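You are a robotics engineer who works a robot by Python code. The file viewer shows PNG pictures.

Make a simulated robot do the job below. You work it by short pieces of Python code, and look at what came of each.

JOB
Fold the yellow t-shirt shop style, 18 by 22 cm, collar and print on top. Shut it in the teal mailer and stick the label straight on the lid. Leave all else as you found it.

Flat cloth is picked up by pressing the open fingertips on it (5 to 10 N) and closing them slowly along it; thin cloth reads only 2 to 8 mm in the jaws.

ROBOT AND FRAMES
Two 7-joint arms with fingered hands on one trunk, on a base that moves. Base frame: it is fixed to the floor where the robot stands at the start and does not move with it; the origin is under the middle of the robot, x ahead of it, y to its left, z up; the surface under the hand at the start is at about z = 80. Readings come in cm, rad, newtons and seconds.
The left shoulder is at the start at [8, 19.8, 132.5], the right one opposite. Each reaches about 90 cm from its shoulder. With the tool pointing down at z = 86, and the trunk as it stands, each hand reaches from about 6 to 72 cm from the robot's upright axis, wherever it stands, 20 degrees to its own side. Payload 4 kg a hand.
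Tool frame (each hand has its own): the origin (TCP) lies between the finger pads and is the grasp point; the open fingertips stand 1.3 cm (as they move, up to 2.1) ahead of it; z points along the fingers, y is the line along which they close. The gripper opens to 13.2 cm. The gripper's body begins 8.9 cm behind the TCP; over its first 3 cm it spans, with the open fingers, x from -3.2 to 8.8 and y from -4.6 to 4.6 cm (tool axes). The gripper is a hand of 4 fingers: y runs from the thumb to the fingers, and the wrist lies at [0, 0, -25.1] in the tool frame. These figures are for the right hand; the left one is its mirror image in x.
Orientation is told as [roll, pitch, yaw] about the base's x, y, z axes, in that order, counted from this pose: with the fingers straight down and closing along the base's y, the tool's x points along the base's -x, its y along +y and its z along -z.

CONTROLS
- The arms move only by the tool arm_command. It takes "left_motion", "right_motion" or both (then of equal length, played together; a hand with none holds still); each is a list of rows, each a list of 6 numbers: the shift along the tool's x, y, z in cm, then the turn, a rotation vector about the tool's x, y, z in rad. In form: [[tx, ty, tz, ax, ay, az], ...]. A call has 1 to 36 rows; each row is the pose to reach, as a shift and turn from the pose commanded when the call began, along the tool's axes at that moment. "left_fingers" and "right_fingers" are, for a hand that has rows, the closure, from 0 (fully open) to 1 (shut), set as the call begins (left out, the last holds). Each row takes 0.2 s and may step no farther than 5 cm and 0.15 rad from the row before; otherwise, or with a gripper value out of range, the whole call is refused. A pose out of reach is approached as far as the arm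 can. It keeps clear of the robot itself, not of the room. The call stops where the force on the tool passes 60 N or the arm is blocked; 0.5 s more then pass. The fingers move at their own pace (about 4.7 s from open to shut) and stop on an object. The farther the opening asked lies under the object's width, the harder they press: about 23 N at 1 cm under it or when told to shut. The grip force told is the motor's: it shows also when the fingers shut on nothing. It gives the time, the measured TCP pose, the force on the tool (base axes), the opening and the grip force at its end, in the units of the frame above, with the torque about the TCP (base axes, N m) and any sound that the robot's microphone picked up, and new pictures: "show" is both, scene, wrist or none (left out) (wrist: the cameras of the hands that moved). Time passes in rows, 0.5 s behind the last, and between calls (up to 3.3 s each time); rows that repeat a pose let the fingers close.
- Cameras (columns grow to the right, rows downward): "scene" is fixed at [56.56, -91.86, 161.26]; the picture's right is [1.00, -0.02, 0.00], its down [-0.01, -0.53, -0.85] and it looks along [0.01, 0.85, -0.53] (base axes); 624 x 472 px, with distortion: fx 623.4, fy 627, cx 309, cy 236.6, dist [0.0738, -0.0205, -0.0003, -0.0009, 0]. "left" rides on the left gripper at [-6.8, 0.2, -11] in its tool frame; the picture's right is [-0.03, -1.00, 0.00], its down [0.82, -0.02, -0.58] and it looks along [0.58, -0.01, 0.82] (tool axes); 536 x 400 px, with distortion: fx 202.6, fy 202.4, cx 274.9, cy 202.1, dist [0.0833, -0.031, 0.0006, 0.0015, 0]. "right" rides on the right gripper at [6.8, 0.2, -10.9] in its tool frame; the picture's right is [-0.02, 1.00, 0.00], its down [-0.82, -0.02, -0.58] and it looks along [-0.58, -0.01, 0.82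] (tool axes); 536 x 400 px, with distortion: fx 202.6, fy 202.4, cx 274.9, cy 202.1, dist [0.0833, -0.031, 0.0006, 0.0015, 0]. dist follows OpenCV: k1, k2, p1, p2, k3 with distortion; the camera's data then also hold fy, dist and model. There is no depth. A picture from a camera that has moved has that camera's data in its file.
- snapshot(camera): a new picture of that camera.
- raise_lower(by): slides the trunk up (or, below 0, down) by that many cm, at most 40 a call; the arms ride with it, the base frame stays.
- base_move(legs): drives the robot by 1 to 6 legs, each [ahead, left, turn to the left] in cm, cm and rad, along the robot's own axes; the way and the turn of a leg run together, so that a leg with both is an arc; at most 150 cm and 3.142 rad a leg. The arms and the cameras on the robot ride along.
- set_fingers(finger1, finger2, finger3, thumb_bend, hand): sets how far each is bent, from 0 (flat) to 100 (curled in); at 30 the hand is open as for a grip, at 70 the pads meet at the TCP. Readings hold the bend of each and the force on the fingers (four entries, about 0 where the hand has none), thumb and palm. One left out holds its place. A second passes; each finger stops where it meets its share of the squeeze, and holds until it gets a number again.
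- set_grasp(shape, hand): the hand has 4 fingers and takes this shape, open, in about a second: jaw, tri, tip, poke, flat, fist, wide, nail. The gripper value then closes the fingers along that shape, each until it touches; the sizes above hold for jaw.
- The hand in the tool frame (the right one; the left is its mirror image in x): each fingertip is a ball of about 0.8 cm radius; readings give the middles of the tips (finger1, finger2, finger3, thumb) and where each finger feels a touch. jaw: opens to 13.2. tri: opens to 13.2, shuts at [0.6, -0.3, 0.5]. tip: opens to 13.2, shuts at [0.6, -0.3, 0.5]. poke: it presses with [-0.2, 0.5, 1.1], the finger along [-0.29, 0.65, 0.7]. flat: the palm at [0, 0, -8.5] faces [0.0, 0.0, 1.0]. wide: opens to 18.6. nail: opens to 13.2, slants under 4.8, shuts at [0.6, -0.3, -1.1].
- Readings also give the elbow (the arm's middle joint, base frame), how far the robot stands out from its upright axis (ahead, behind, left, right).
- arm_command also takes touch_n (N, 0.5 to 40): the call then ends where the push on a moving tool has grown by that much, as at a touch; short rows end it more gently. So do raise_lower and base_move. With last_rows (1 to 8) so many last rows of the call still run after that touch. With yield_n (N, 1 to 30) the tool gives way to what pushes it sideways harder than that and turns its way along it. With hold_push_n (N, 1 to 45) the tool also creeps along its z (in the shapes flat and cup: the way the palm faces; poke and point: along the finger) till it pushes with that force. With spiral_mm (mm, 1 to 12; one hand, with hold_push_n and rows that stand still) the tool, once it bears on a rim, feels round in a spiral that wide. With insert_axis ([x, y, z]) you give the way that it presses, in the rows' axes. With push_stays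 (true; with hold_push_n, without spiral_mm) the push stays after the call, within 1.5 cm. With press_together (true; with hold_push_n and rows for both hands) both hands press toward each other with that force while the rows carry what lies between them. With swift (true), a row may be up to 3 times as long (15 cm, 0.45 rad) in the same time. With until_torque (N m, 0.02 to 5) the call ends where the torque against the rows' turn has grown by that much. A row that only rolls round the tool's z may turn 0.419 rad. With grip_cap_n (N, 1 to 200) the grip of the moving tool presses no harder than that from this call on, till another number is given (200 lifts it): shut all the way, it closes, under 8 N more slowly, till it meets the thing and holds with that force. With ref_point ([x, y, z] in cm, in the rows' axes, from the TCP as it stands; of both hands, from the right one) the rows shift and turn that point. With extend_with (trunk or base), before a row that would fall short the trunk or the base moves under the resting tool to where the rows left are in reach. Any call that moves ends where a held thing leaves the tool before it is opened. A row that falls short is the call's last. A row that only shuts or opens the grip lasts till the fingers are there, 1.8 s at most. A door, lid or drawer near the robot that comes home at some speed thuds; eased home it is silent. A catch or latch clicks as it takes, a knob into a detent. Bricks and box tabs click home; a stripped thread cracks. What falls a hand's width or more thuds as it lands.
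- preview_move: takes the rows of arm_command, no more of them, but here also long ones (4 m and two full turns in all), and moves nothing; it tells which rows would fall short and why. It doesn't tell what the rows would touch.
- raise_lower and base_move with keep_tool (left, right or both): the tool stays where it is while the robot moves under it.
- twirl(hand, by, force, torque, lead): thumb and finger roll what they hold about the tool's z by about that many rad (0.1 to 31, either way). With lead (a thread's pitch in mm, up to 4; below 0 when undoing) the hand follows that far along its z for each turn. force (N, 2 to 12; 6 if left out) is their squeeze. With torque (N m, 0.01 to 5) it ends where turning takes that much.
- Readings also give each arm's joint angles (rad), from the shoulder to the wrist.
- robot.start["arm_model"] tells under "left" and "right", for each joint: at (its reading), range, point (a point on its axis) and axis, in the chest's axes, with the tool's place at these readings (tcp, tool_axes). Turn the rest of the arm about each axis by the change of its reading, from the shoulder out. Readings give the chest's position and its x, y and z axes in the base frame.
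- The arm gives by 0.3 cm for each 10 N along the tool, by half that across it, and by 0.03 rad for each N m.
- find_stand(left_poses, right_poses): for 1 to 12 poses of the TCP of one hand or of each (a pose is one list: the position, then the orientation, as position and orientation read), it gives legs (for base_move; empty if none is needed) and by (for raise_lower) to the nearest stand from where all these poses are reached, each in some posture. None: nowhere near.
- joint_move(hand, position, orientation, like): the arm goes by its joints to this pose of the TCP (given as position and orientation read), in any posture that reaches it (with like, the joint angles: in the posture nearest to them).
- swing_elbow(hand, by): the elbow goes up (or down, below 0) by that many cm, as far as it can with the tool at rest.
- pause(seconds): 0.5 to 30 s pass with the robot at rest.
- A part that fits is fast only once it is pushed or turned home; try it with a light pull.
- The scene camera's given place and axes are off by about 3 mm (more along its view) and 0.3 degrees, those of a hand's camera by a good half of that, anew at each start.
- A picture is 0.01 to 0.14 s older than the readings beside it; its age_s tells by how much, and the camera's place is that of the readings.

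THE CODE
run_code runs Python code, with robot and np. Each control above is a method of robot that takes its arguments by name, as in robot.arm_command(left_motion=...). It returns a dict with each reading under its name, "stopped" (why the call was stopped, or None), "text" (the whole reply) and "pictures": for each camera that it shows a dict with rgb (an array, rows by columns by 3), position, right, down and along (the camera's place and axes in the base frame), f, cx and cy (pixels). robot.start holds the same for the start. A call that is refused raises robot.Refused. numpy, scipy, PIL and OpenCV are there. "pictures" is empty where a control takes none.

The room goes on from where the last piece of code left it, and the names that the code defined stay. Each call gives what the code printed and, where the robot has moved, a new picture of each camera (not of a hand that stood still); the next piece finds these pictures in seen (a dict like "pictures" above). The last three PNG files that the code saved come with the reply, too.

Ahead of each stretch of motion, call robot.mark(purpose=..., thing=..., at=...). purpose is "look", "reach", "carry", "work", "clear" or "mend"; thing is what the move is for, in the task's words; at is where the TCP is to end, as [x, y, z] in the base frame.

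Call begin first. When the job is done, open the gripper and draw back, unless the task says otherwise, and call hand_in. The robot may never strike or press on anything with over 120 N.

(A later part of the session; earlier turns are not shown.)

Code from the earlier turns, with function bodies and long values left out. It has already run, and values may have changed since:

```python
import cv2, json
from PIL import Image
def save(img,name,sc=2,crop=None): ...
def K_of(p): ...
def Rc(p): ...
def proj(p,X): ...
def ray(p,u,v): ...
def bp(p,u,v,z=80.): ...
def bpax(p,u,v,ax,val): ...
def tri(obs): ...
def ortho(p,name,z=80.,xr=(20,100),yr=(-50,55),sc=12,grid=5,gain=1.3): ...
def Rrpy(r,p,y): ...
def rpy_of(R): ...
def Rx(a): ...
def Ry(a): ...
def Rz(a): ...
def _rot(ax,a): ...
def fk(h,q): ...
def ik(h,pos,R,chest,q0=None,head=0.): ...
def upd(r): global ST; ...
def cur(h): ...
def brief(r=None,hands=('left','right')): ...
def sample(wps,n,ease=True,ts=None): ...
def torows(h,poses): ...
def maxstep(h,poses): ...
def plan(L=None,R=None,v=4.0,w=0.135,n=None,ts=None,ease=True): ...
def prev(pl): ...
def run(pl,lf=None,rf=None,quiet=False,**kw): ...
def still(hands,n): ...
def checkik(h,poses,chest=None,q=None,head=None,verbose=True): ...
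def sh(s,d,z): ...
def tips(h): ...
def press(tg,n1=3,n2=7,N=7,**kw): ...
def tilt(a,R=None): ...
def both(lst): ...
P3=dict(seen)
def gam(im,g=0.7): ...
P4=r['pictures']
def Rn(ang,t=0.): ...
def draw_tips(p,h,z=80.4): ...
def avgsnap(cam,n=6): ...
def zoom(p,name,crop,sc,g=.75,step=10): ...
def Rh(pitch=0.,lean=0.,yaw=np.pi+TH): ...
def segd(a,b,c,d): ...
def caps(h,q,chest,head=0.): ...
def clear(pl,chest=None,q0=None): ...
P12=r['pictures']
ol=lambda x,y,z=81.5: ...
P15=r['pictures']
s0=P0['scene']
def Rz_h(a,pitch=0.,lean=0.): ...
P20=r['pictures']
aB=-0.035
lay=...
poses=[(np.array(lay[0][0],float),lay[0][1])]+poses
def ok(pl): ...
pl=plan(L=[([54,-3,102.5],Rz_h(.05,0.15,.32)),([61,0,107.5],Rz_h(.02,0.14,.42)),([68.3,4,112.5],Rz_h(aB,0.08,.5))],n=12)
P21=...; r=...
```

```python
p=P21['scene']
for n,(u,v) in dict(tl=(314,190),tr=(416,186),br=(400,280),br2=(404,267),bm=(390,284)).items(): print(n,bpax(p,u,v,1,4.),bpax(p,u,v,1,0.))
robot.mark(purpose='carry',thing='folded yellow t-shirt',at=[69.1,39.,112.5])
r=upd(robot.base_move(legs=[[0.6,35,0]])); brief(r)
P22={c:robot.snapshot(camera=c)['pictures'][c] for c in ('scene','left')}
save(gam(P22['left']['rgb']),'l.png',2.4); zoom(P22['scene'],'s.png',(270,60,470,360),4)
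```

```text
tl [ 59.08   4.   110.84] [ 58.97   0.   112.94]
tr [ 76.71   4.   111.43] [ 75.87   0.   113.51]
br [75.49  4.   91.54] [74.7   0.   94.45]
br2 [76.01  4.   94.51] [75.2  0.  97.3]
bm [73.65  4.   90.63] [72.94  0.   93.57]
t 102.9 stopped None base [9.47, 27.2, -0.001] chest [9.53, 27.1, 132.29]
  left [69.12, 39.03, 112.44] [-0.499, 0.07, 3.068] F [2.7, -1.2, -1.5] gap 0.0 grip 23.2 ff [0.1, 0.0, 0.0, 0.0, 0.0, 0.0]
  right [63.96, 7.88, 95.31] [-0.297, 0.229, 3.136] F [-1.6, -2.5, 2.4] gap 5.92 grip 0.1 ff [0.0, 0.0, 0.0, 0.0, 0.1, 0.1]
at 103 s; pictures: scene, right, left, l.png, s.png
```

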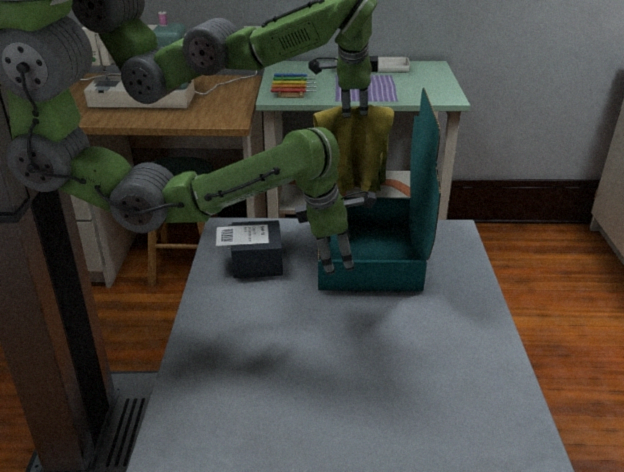

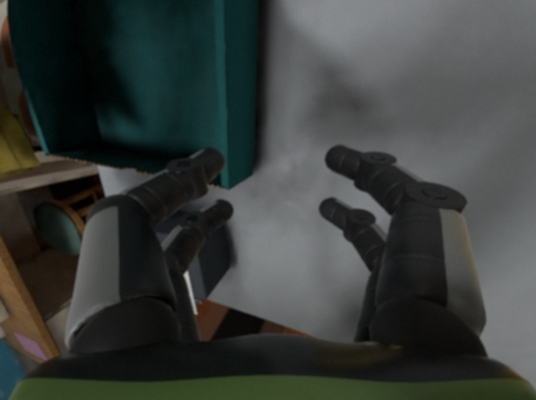

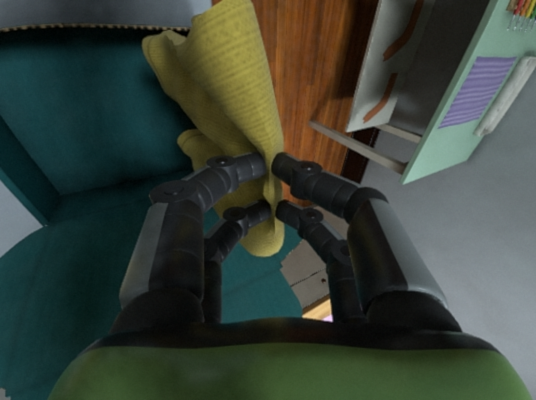

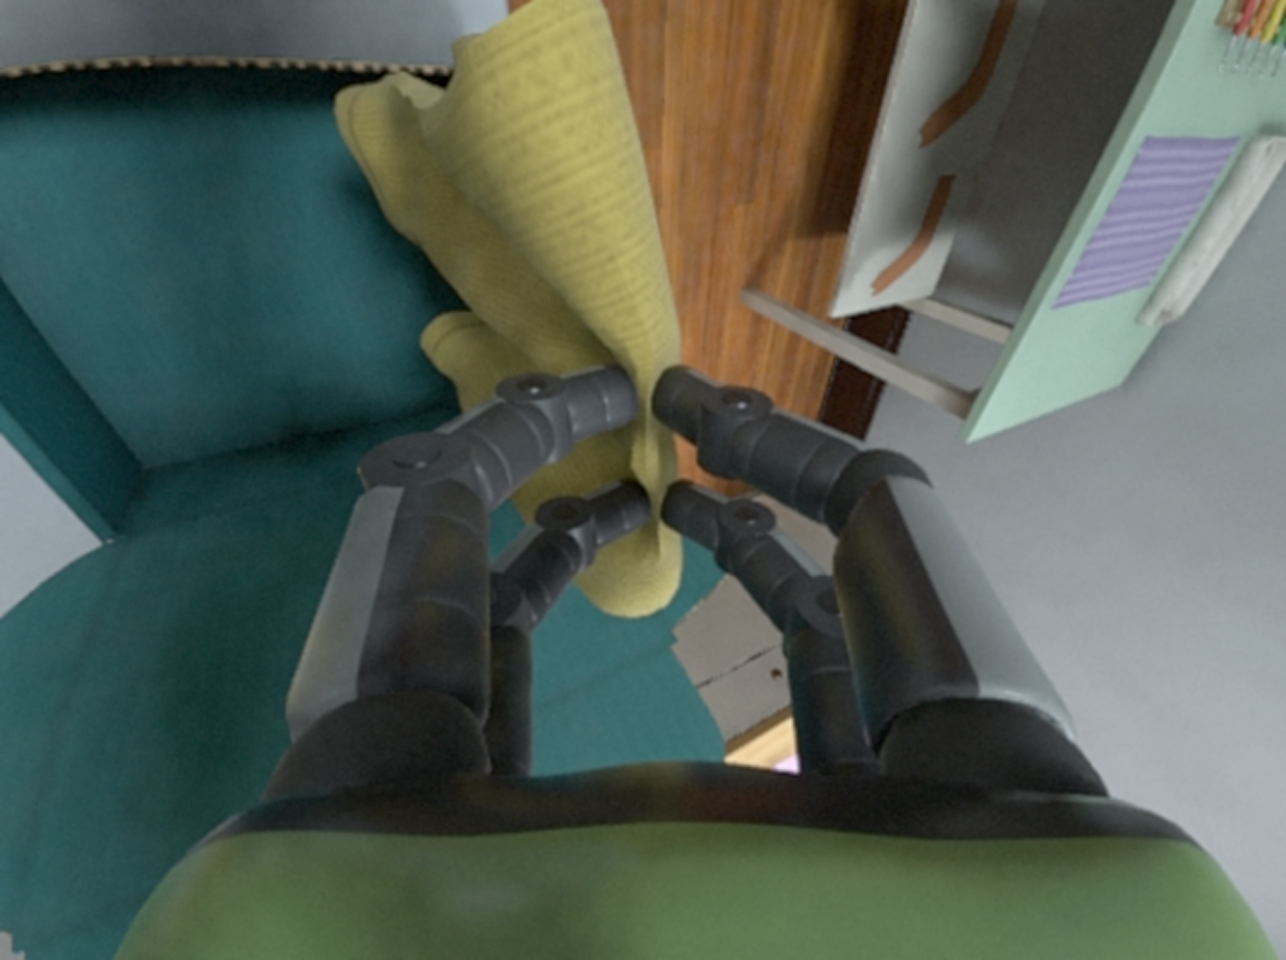

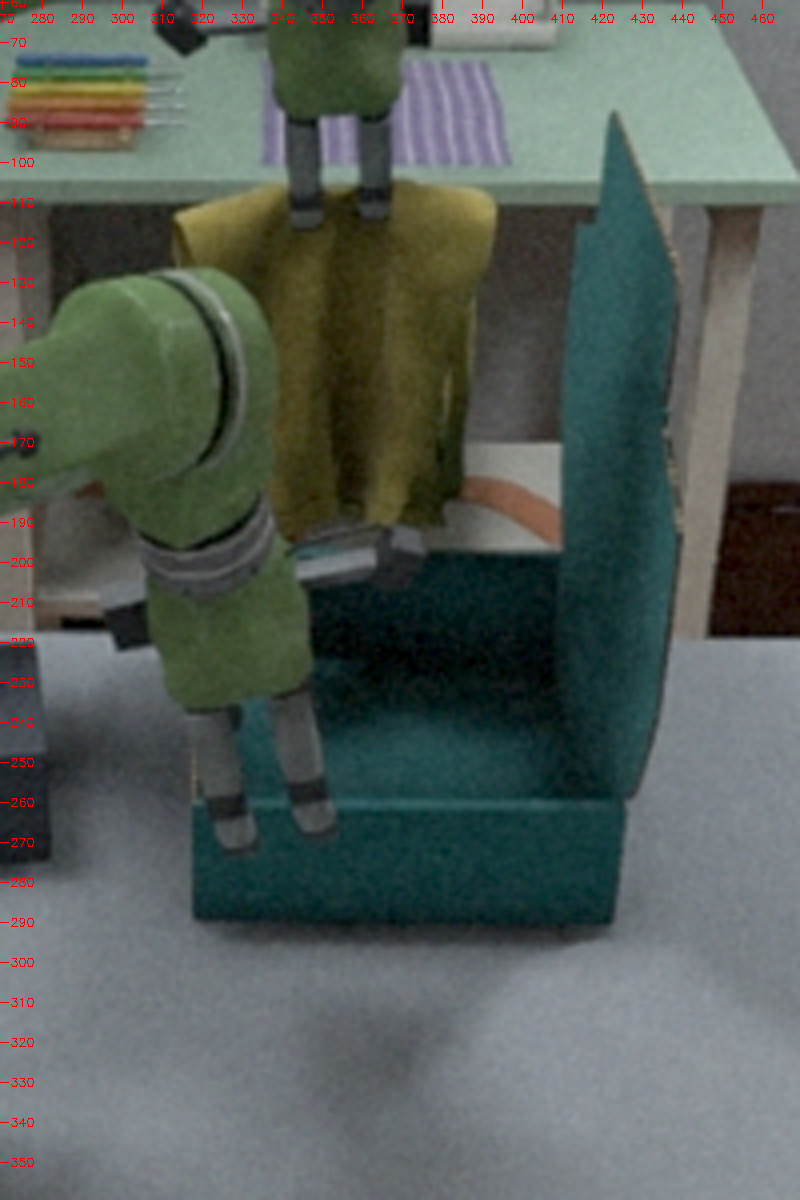

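```python
robot.mark(purpose='carry',thing='folded yellow t-shirt',at=[72.6,33.,93.])
pl=plan(L=[([71.8,46.5,112],Rz_h(aB,.08,.45)),([72.8,49.3,108],Rz_h(aB,.06,.42)),([72.8,47,104],Rz_h(aB,.04,.42)),([72.7,41,100.5],Rz_h(aB,.03,.48)),([72.6,33,93],Rz_h(aB,.02,.5))],n=22)
pl2=dict(pl); pl2['right']=[cur('right')]*22
Q=clear(pl2)
if ok(pl):
    r=run(pl,show='both'); P23=r['pictures']
    save(gam(P23['left']['rgb']),'l.png',2.4); zoom(P23['scene'],'s.png',(290,130,450,300),6)
```

```text
left err [0. 0. 0. 0. 0. 0. 0. 0. 0. 0. 0. 0. 0. 0. 0. 0. 0. 0. 0. 0. 0. 0.] qend [-0.44  0.85  0.32  0.41  1.89  2.2   1.15]
right err [0. 0. 0. 0. 0. 0. 0. 0. 0. 0. 0. 0. 0. 0. 0. 0. 0. 0. 0. 0. 0. 0.] qend [ 0.16 -0.18  1.11  1.09  2.63  2.31 -2.49]
clear [22.  23.2 24.9 26.4 26.6 26.9 27.1 27.3 27.3 27.1 27.  25.6 23.9 22.2
 20.3 18.6 17.  15.4 13.7 12.3 11.3 10.8]
22 rows: every row is in reach
left fingertips at the last pose, as now bent (base frame): [[70.7, 31.9, 91.9], [74.3, 32.2, 92.0], [74.4, 33.5, 92.9], [70.7, 33.4, 92.7]]
t 109.2 stopped None base [9.46, 27.2, -0.001] chest [9.54, 26.95, 132.29]
  left [72.58, 32.96, 93.01] [-0.503, 0.016, 3.096] F [2.4, 0.6, -1.1] gap 0.0 grip 23.3 ff [0.0, 0.0, 0.1, 0.1, 0.0, 0.0]
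at 109 s; pictures: scene, left, l.png, s.png
```

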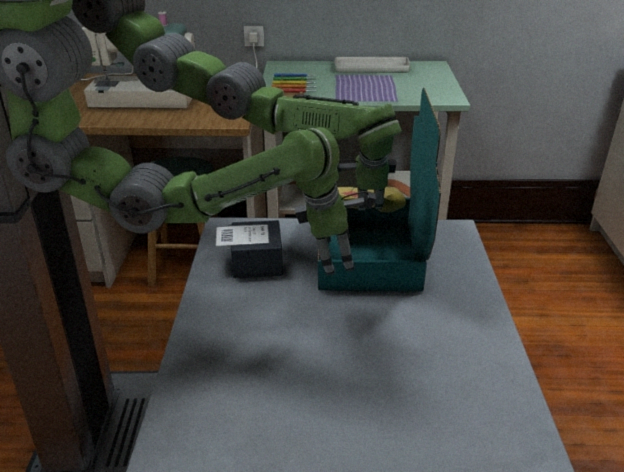

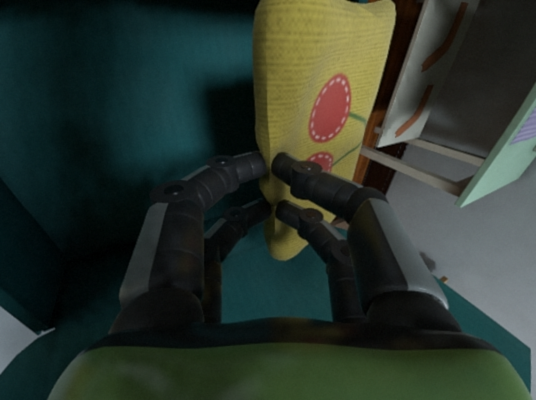

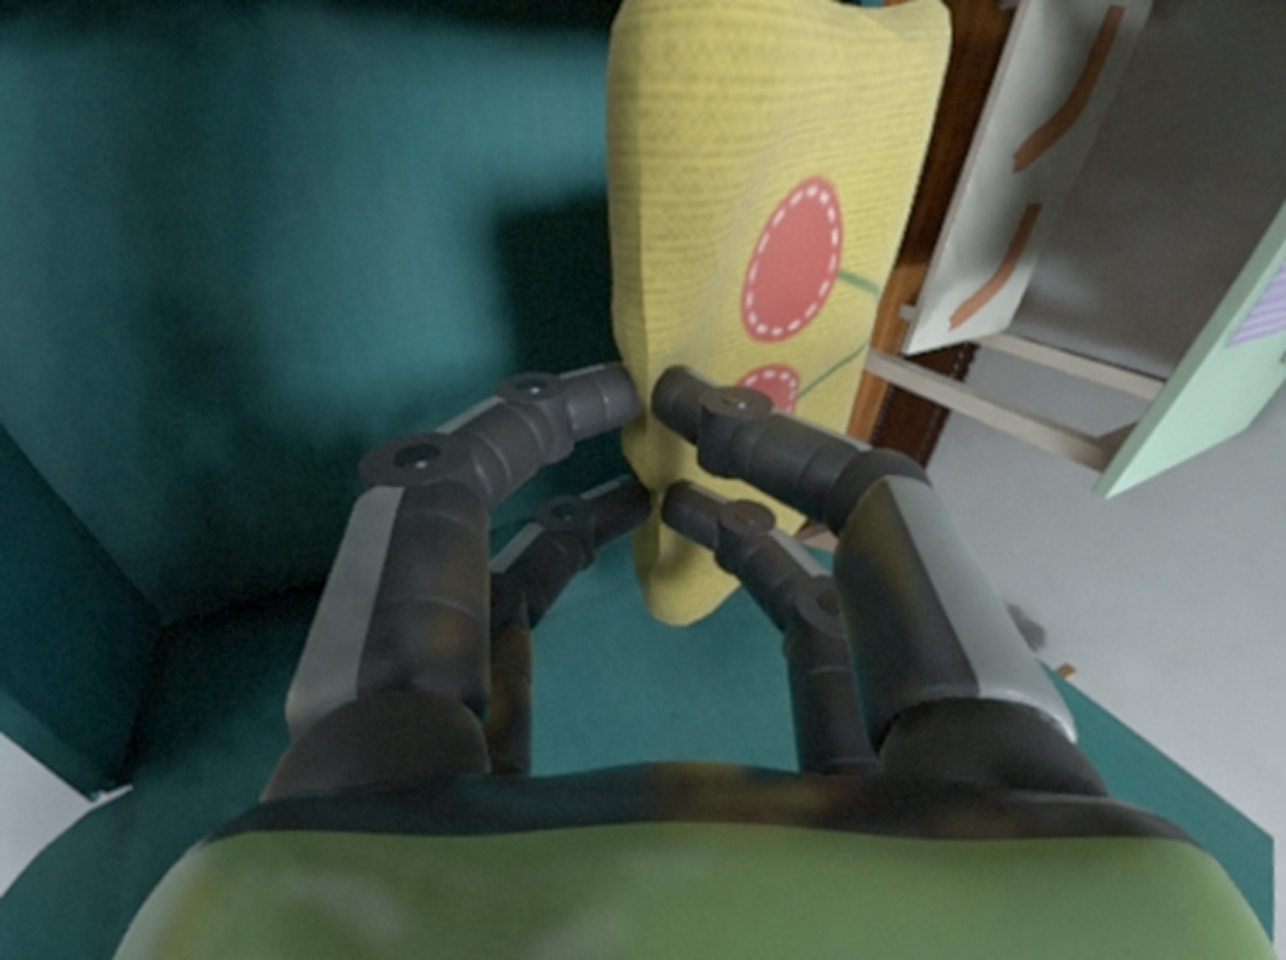

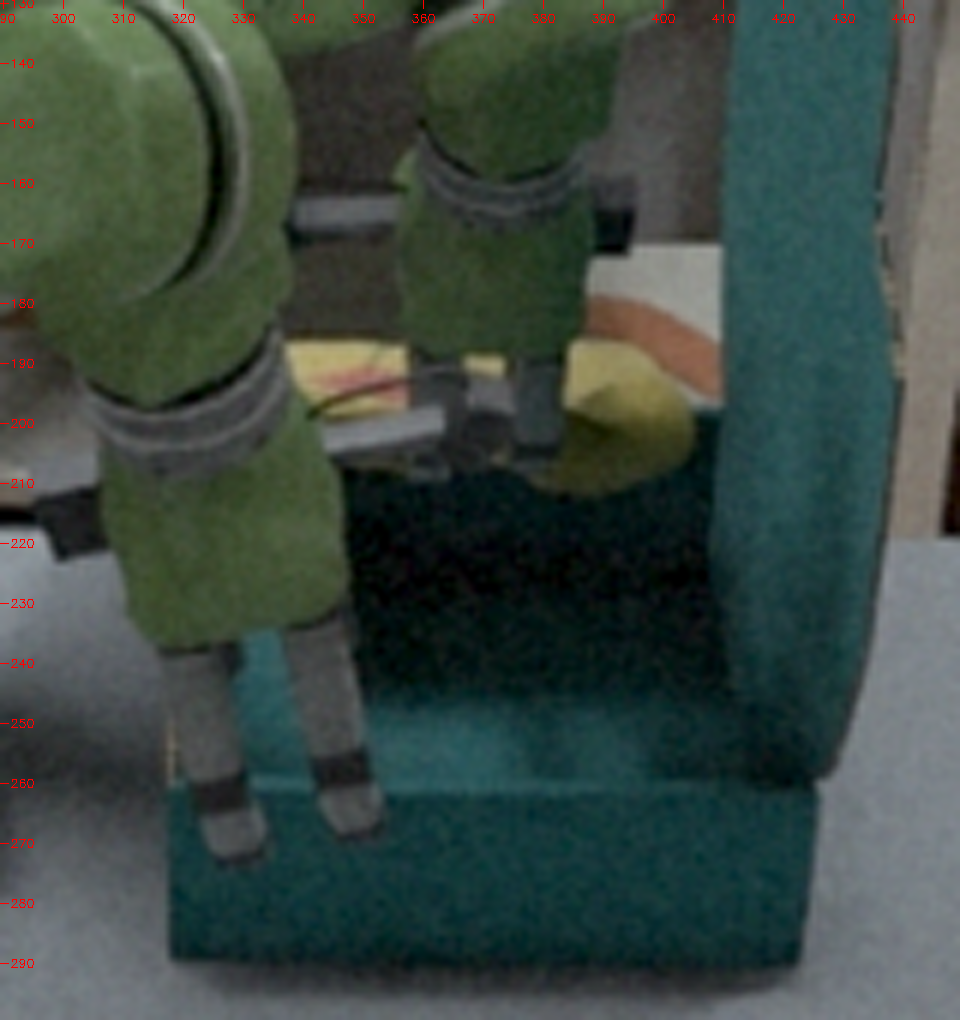

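```python
robot.mark(purpose='carry',thing='folded yellow t-shirt',at=[72.1,20.7,84.4])
pl=plan(L=[([72.4,28,87.8],Rz_h(aB,.02,.38)),([72.25,23.8,85.2],Rz_h(aB,.02,.15)),([72.15,20.7,84.4],Rz_h(aB,.02,-.05))],n=16)
checkik('left',pl['left'])
if ok(pl):
    r=run(pl,show='both'); P24=r['pictures']
    save(gam(P24['left']['rgb'],.6),'l.png',2.4); zoom(P24['scene'],'s.png',(290,130,450,300),6,.55)
    P24['right']=robot.snapshot(camera='right')['pictures']['right']; save(gam(P24['right']['rgb'],.5),'r.png',4,(0,0,280,260))
```

```text
left err [0. 0. 0. 0. 0. 0. 0. 0. 0. 0. 0. 0. 0. 0. 0. 0.] qend [-0.43  0.98 -0.06  0.57  2.64  1.74  1.42]
16 rows: every row is in reach
left fingertips at the last pose, as now bent (base frame): [[70.3, 19.2, 84.1], [73.9, 19.4, 84.0], [74.0, 21.1, 84.0], [70.3, 20.9, 84.0]]
t 112.9 stopped None base [9.46, 27.2, -0.001] chest [9.55, 26.95, 132.29]
  left [72.17, 20.65, 84.46] [0.052, 0.017, 3.105] F [3.2, 0.9, -1.7] gap 0.0 grip 22.9 ff [0.0, 0.0, 0.0, 0.1, 0.0, 0.0]
at 113 s; pictures: scene, left, l.png, s.png, r.png
```

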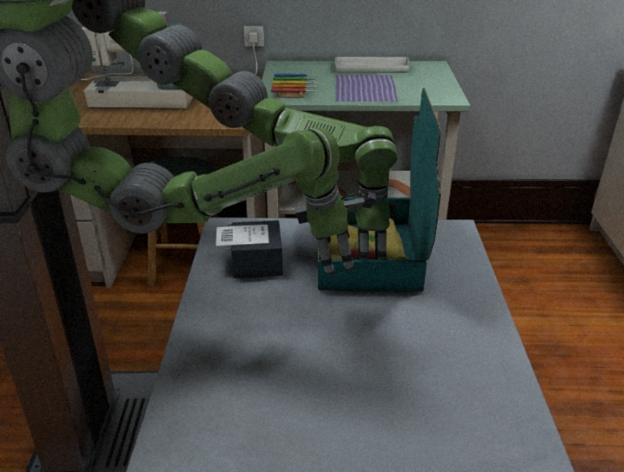

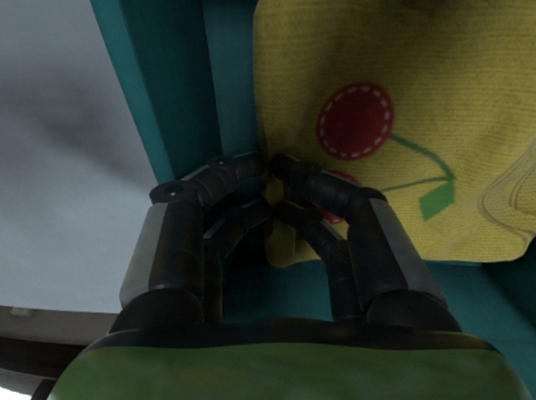

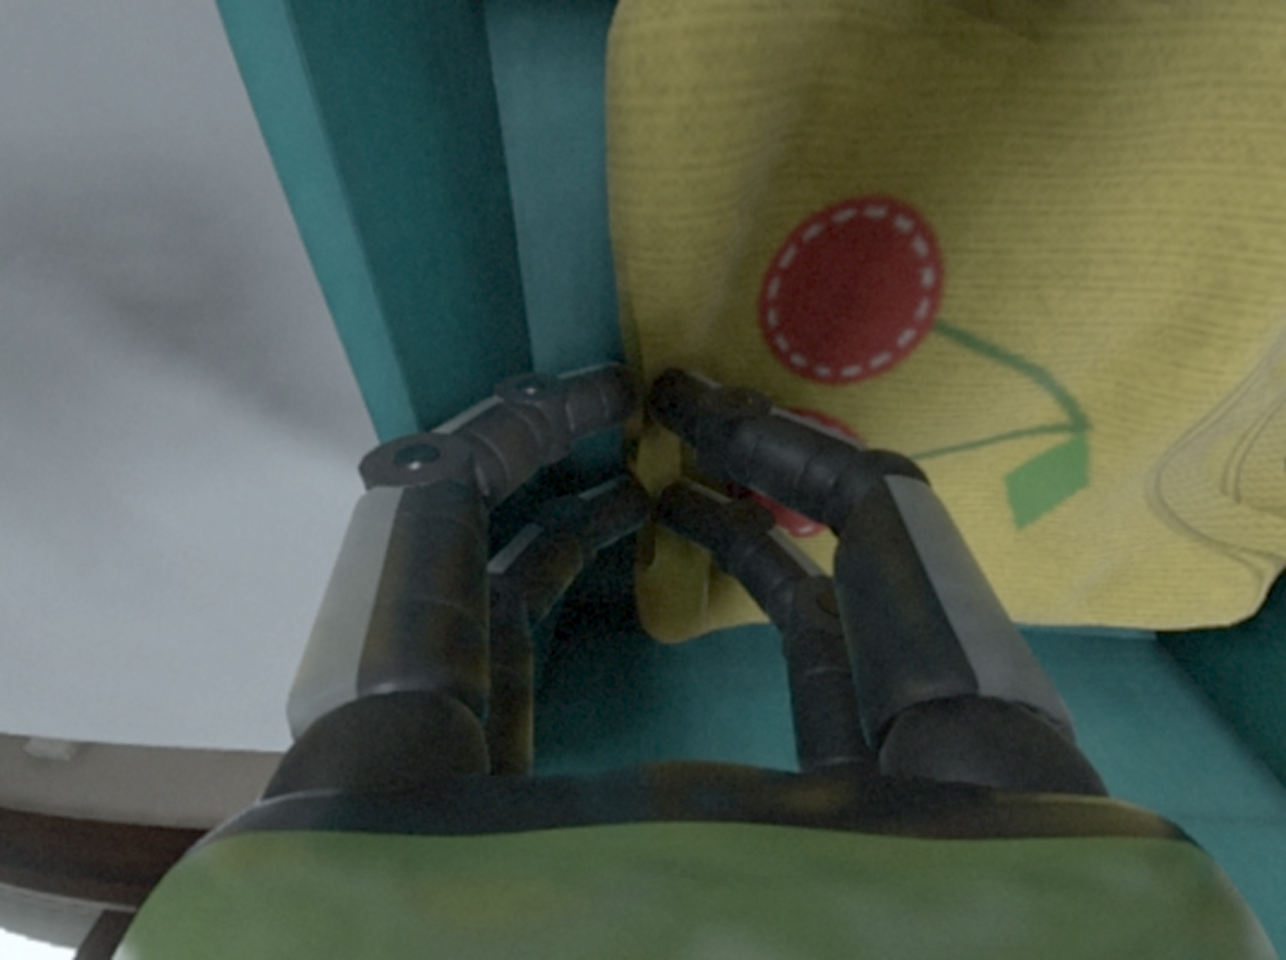

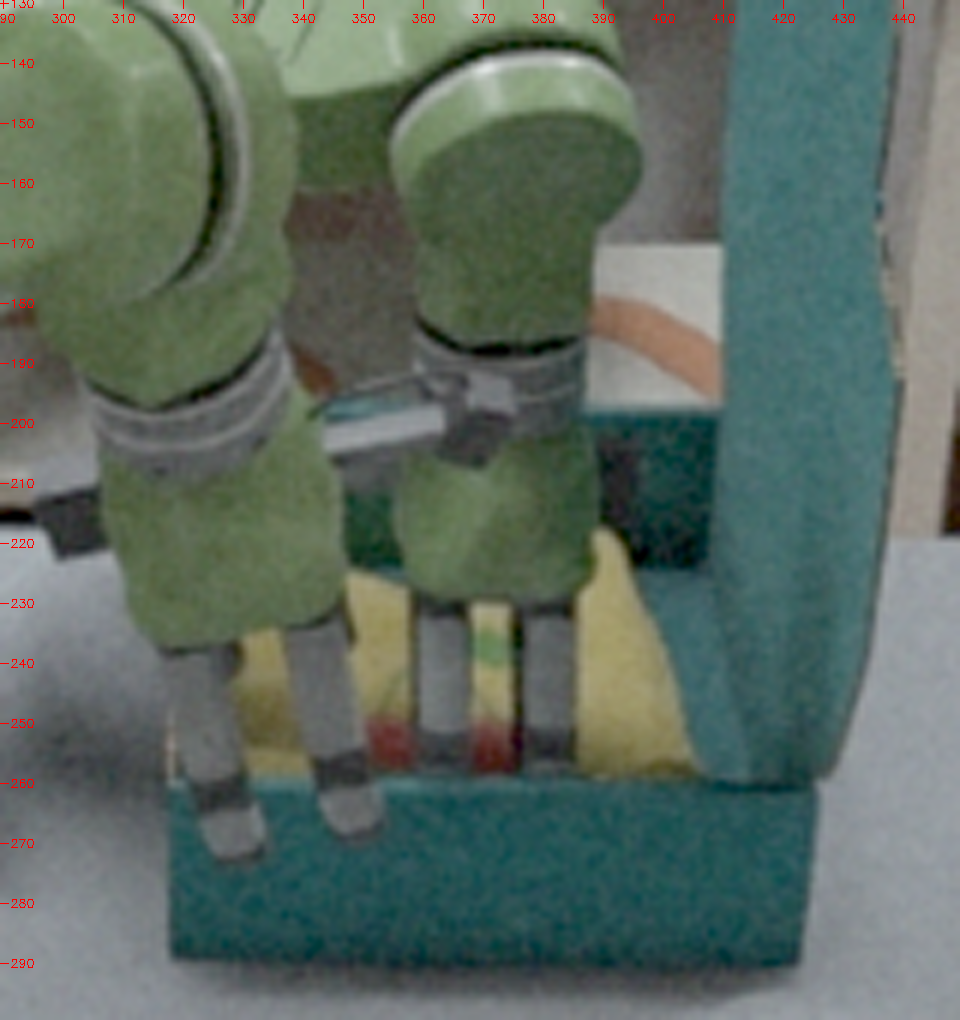

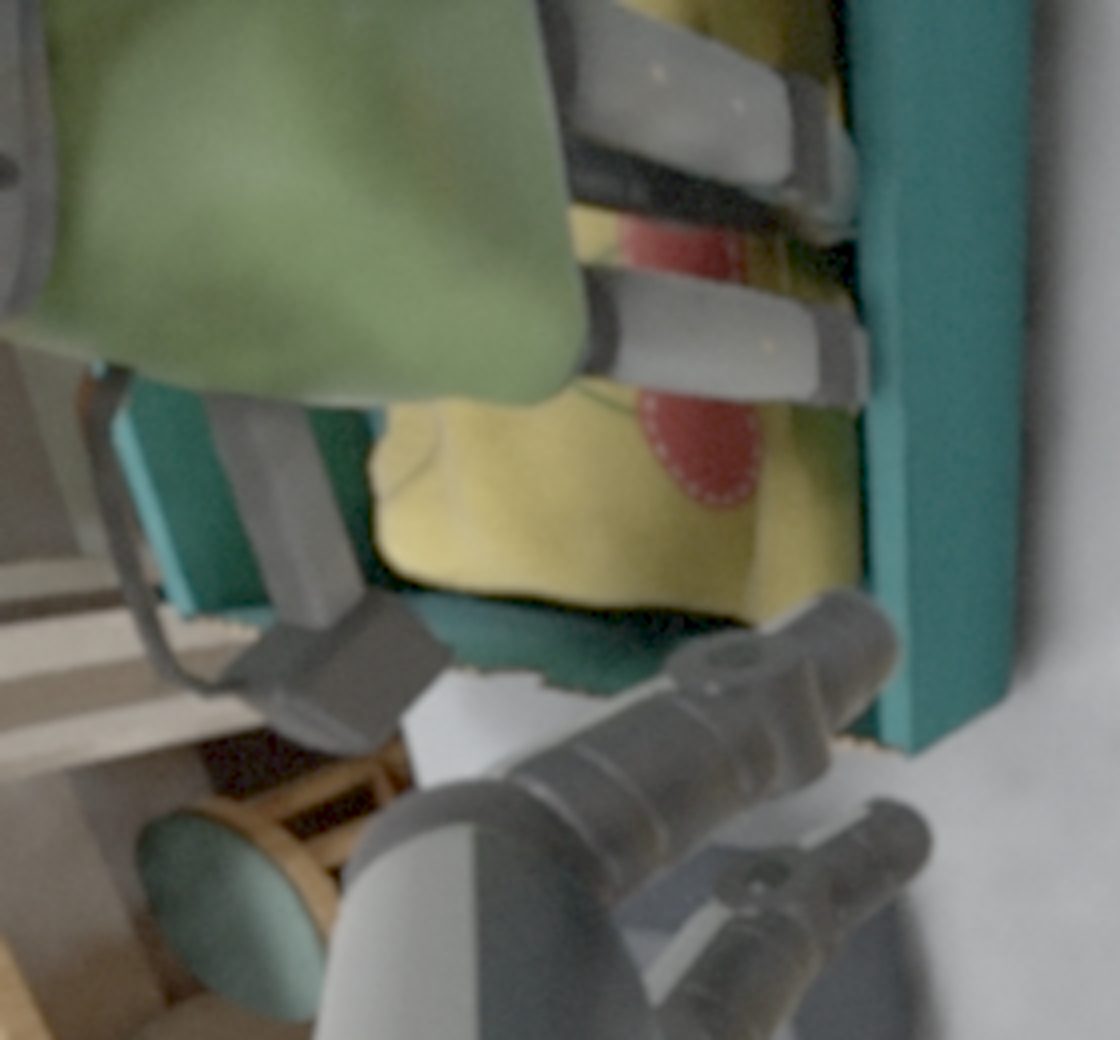

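```python
L=P24['left']
print('wall inner top',bp(L,297/2.4,2,87.6),bp(L,420/2.4,425/2.4,87.6),'outer',bp(L,217/2.4,2,87.6),bp(L,378/2.4,440/2.4,87.6))
print('floor R',bp(L,487/2.4,2,80.3),bp(L,533/2.4,370/2.4,80.3),'floor corner',bp(L,1155/2.4,637/2.4,80.3))
print('shoulder',tri([(L,1258/2.4,612/2.4),(P24['scene'],390,217.5)]))
print('cherry',tri([(L,852/2.4,290/2.4),(P24['scene'],354,253),(P24['right'],700/4,435/4)]))
print('leaf',tri([(L,1045/2.4,478/2.4),(P24['scene'],371,237)]))
ortho(L,'o1.png',z=83,xr=(58,88),yr=(12,46),sc=25,grid=2.5,gain=1.8)
```

```text
wall inner top [64.18 16.82 87.6 ] [69.54 16.51 87.6 ] outer [64.14 15.88 87.6 ] [69.88 15.63 87.6 ]
floor R [63.26 16.78 80.3 ] [71.57 16.29 80.3 ] floor corner [83.62 41.4  80.3 ]
shoulder (array([78.71, 40.17, 83.54]), [0.4623221434144471, 0.4623221434144536])
cherry (array([68.52, 24.81, 83.61]), [0.27854809691023263, 0.33679602625257077, 0.33872991351883946])
leaf (array([72.94, 30.57, 84.32]), [0.21146800822400127, 0.21146800822401282])
at 113 s; pictures: o1.png
```

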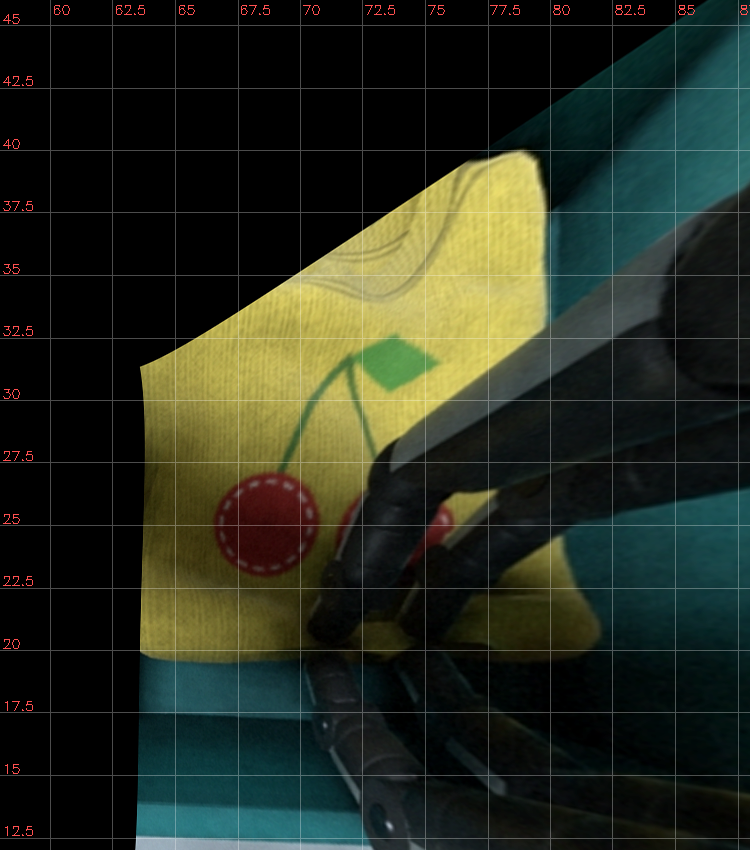

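```python
robot.mark(purpose='carry',thing='folded yellow t-shirt',at=[72.7,19.7,85.9])
pl=plan(L=[([72.4,20.3,85.3],Rz_h(aB,.03,-.12)),([72.7,19.7,85.9],Rz_h(aB,.04,-.2))],n=5)
if ok(pl): r=run(pl)
robot.mark(purpose='clear',thing='folded yellow t-shirt',at=[69.,29.,100.])
pl=plan(L=[([72.7,20.1,86.3],Rz_h(aB,.04,-.2)),([72.7,20.3,89],Rz_h(aB,.05,-.18)),([71.5,23.5,95.5],Rz_h(aB,.1,-.1)),([69,29,100],Rz_h(aB,.15,0))],n=13,ts=[0,3,6,9.5,13],ease=False)
if ok(pl):
    r=run(pl,lf=0.82,show='both'); P25=r['pictures']
    save(gam(P25['left']['rgb'],.6),'l.png',2.4); zoom(P25['scene'],'s.png',(290,170,450,300),6,.55)
    ortho(P25['left'],'o1.png',z=83,xr=(58,88),yr=(12,46),sc=25,grid=2.5,gain=1.8)
```

```text
5 rows: every row is in reach
left fingertips at the last pose, as now bent (base frame): [[70.8, 18.2, 85.7], [74.4, 18.4, 85.6], [74.5, 20.0, 85.4], [70.9, 19.8, 85.5]]
t 114.5 stopped None base [9.46, 27.2, -0.001] chest [9.54, 26.96, 132.29]
  left [72.65, 19.78, 85.97] [0.201, 0.045, 3.119] F [2.4, 1.4, -1.6] gap 0.0 grip 22.3 ff [0.0, 0.1, 0.1, 0.1, 0.0, 0.0]
13 rows: every row is in reach
left fingertips at the last pose, as now bent (base frame): [[67.3, 27.5, 99.3], [70.9, 27.6, 99.6], [70.9, 29.2, 99.7], [67.3, 29.1, 99.4]]
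t 117.7 stopped None base [9.46, 27.2, -0.001] chest [9.5, 26.98, 132.29]
  left [68.96, 28.93, 99.94] [0.002, 0.15, 3.107] F [2.8, 0.4, -1.7] gap 2.41 grip 0.1 ff [0.0, 0.1, 0.0, 0.1, 0.1, 0.0]
at 118 s; pictures: scene, left, l.png, s.png, o1.png
```

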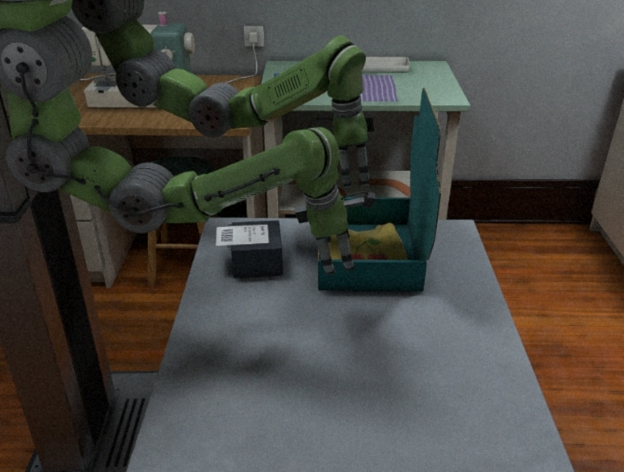

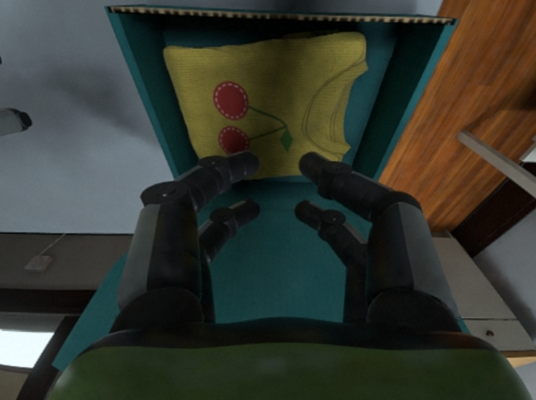

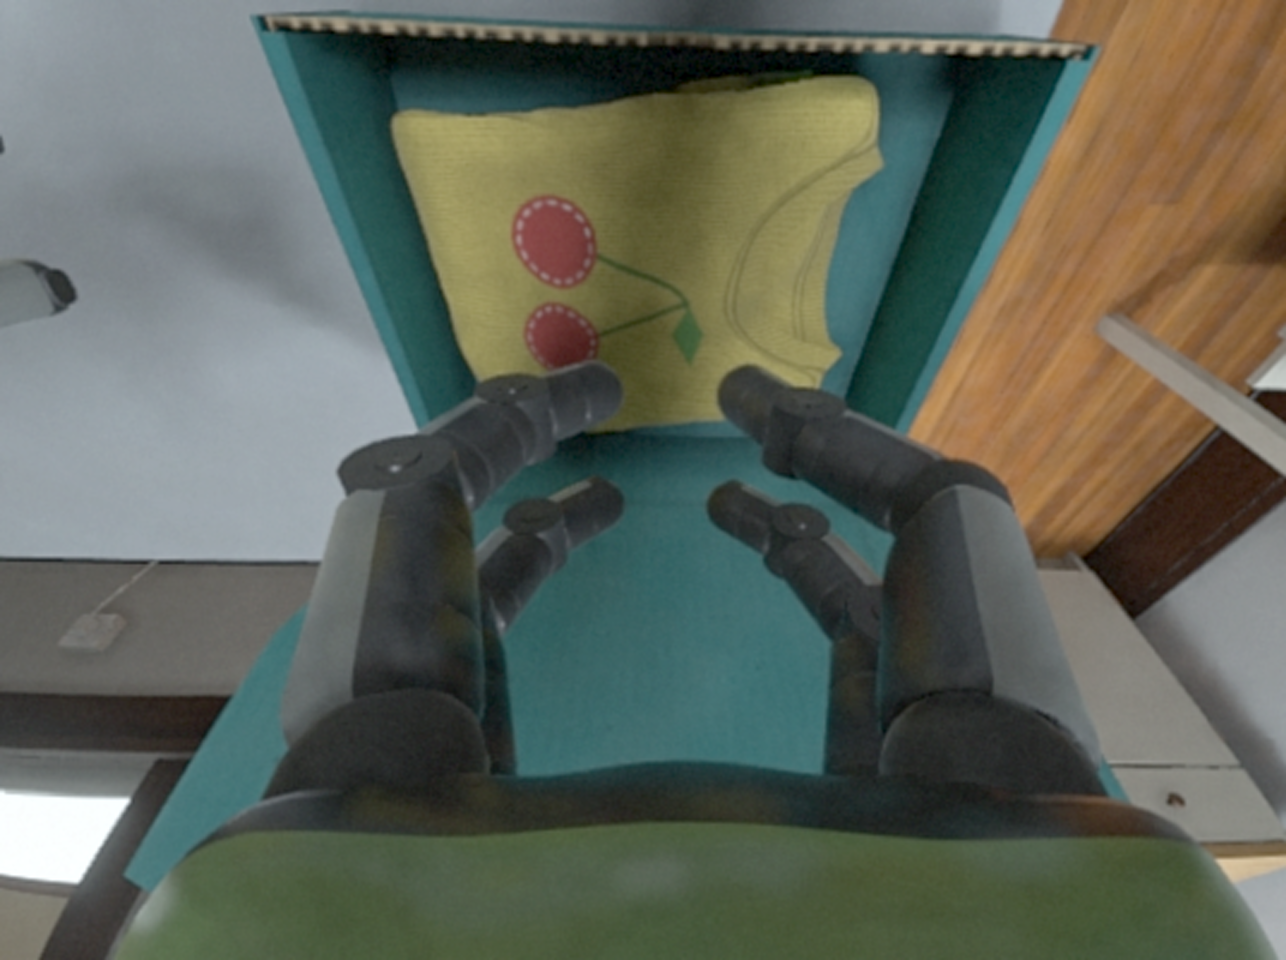

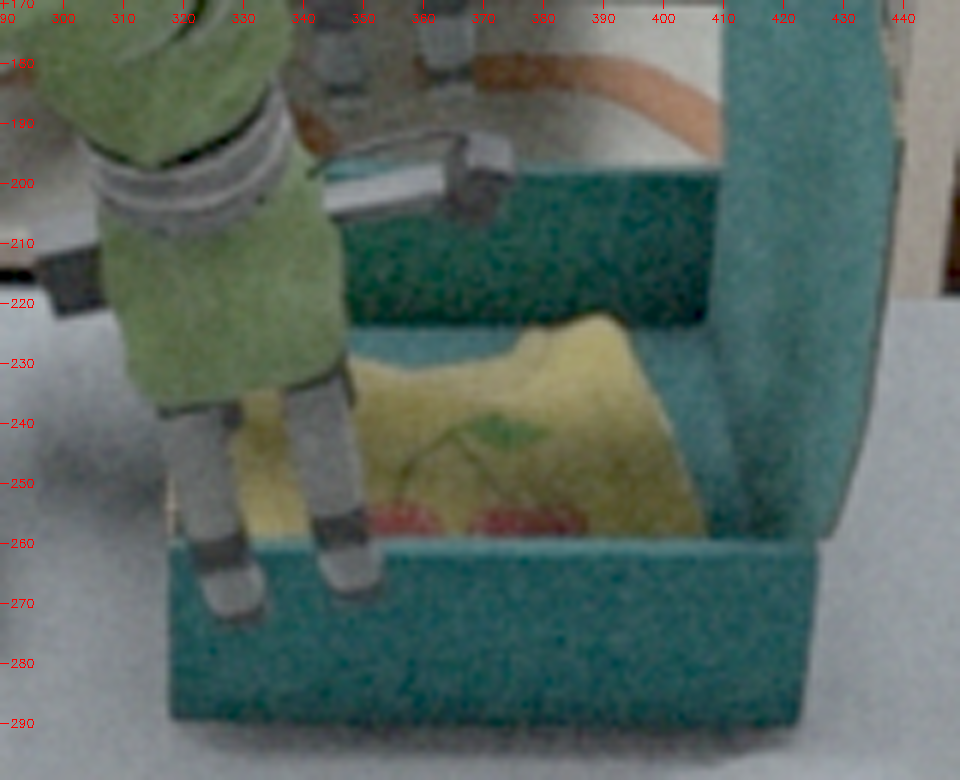

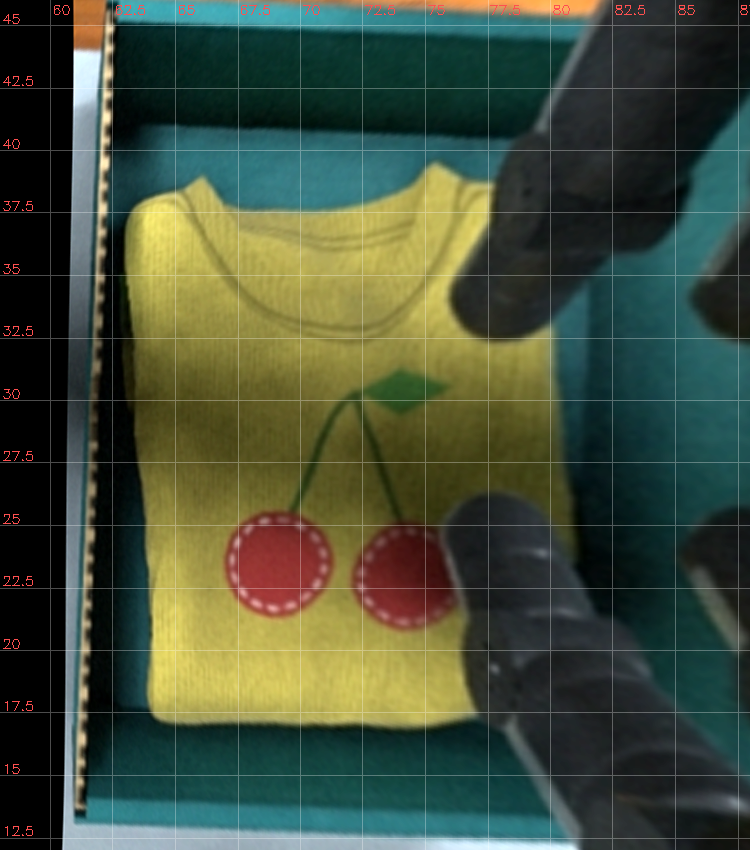

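```python
def plane_view(p,name,O,U,V,ur,vr,sc=25,g=.55,grid=2):
    us=np.arange(ur[0],ur[1],1/sc); vs=np.arange(vr[1],vr[0],-1/sc); UU,VV=np.meshgrid(us,vs)
    X=np.array(O)+UU.reshape(-1,1)*np.array(U)+VV.reshape(-1,1)*np.array(V); uv=proj(p,X)
    im=gam(cv2.remap(p['rgb'],uv[:,0].reshape(UU.shape).astype('f4'),uv[:,1].reshape(UU.shape).astype('f4'),cv2.INTER_CUBIC),g)
    ov=im.copy()
    for u in np.arange(np.ceil(ur[0]/grid)*grid,ur[1],grid):
        c=int((u-ur[0])*sc); cv2.line(ov,(c,0),(c,im.shape[0]),(255,255,255),1)
    for v in np.arange(np.ceil(vr[0]/grid)*grid,vr[1],grid):
        c=int((vr[1]-v)*sc); cv2.line(ov,(0,c),(im.shape[1],c),(255,255,255),1)
    im=cv2.addWeighted(im,.85,ov,.15,0)
    for u in np.arange(np.ceil(ur[0]/grid)*grid,ur[1],grid): cv2.putText(im,'%g'%u,(int((u-ur[0])*sc)+2,12),0,.42,(255,60,60),1)
    for v in np.arange(np.ceil(vr[0]/grid)*grid,vr[1],grid): cv2.putText(im,'%g'%v,(2,int((vr[1]-v)*sc)-2),0,.42,(255,60,60),1)
    if name: Image.fromarray(im).save(name)
    return im
O=np.array([82.6-.035*15,0,0]); U=np.array([.035,1,0]); V=np.array([0,0,1.])
plane_view(P21['left'],'a.png',O,U,V,(6,52),(78,120))
plane_view(P4['left'],'b.png',O,U,V,(6,30),(78,120))
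plane_view(P22['left'],'c.png',O,U,V,(6,52),(78,120))
L=P25['left']
print('front top R',bp(L,252/2.4,16/2.4,87.6),'L',bp(L,1099/2.4,46/2.4,87.6))
print(tri([(L,252/2.4,16/2.4),(P15['left'],429,247),(P12['left'],1175/2.5,636/2.5)]))
print(tri([(L,1099/2.4,46/2.4),(P21['left'],795/2,60/2),(P20['left'],1290/2.5,515/2.5)]))
print('backLfloor',tri([(P21['left'],679/2,270/2),(P24['left'],1155/2.4,637/2.4),(P15['left'],477,271.5)]))
print('backRfloor',tri([(P22['left'],143/2.4,468/2.4),(P23['left'],160/2.4,627/2.4),(P3['left'],805/2.5,75/2.5)]))
print('backRtop',tri([(P22['left'],106/2.4,543/2.4),(P23['left'],95/2.4,800/2.4),(P3['left'],890/2.5,113/2.5),(P4['left'],168,43)]))
print('flapRtip',tri([(P25['left'],124/2.4,876/2.4),(P4['left'],242,106.5)]))
print('flapLtip',tri([(P21['left'],899/2,347/2),(s0,300+688/6-.5,75+246/6-.5)]))
```

```text
front top R [60.93 15.92 87.6 ] L [62.01 43.23 87.6 ]
(array([60.96, 15.77, 87.38]), [0.035487213036305254, 0.04907043888180258, 0.08232991451624119])
(array([62.19, 43.6 , 87.12]), [0.15265111259117903, 0.19549684498428757, 0.1530246061394684])
backLfloor (array([84.57, 42.42, 79.69]), [0.2200606146524268, 0.1352390200030988, 0.1574419782239598])
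backRfloor (array([83.17, 15.68, 80.2 ]), [0.013907346708573697, 0.049011603129850465, 0.05059126807466218])
backRtop (array([83.83, 14.35, 86.61]), [0.2458624502917653, 0.35263991856300614, 0.2173243629594497, 0.3875261898251145])
flapRtip (array([ 83.11,   9.28, 106.2 ]), [0.23900986459141385, 0.2390098645914167])
flapLtip (array([ 83.64,  46.42, 107.14]), [0.5550939073848018, 0.5550939073848065])
at 118 s; pictures: a.png, b.png, c.png
```

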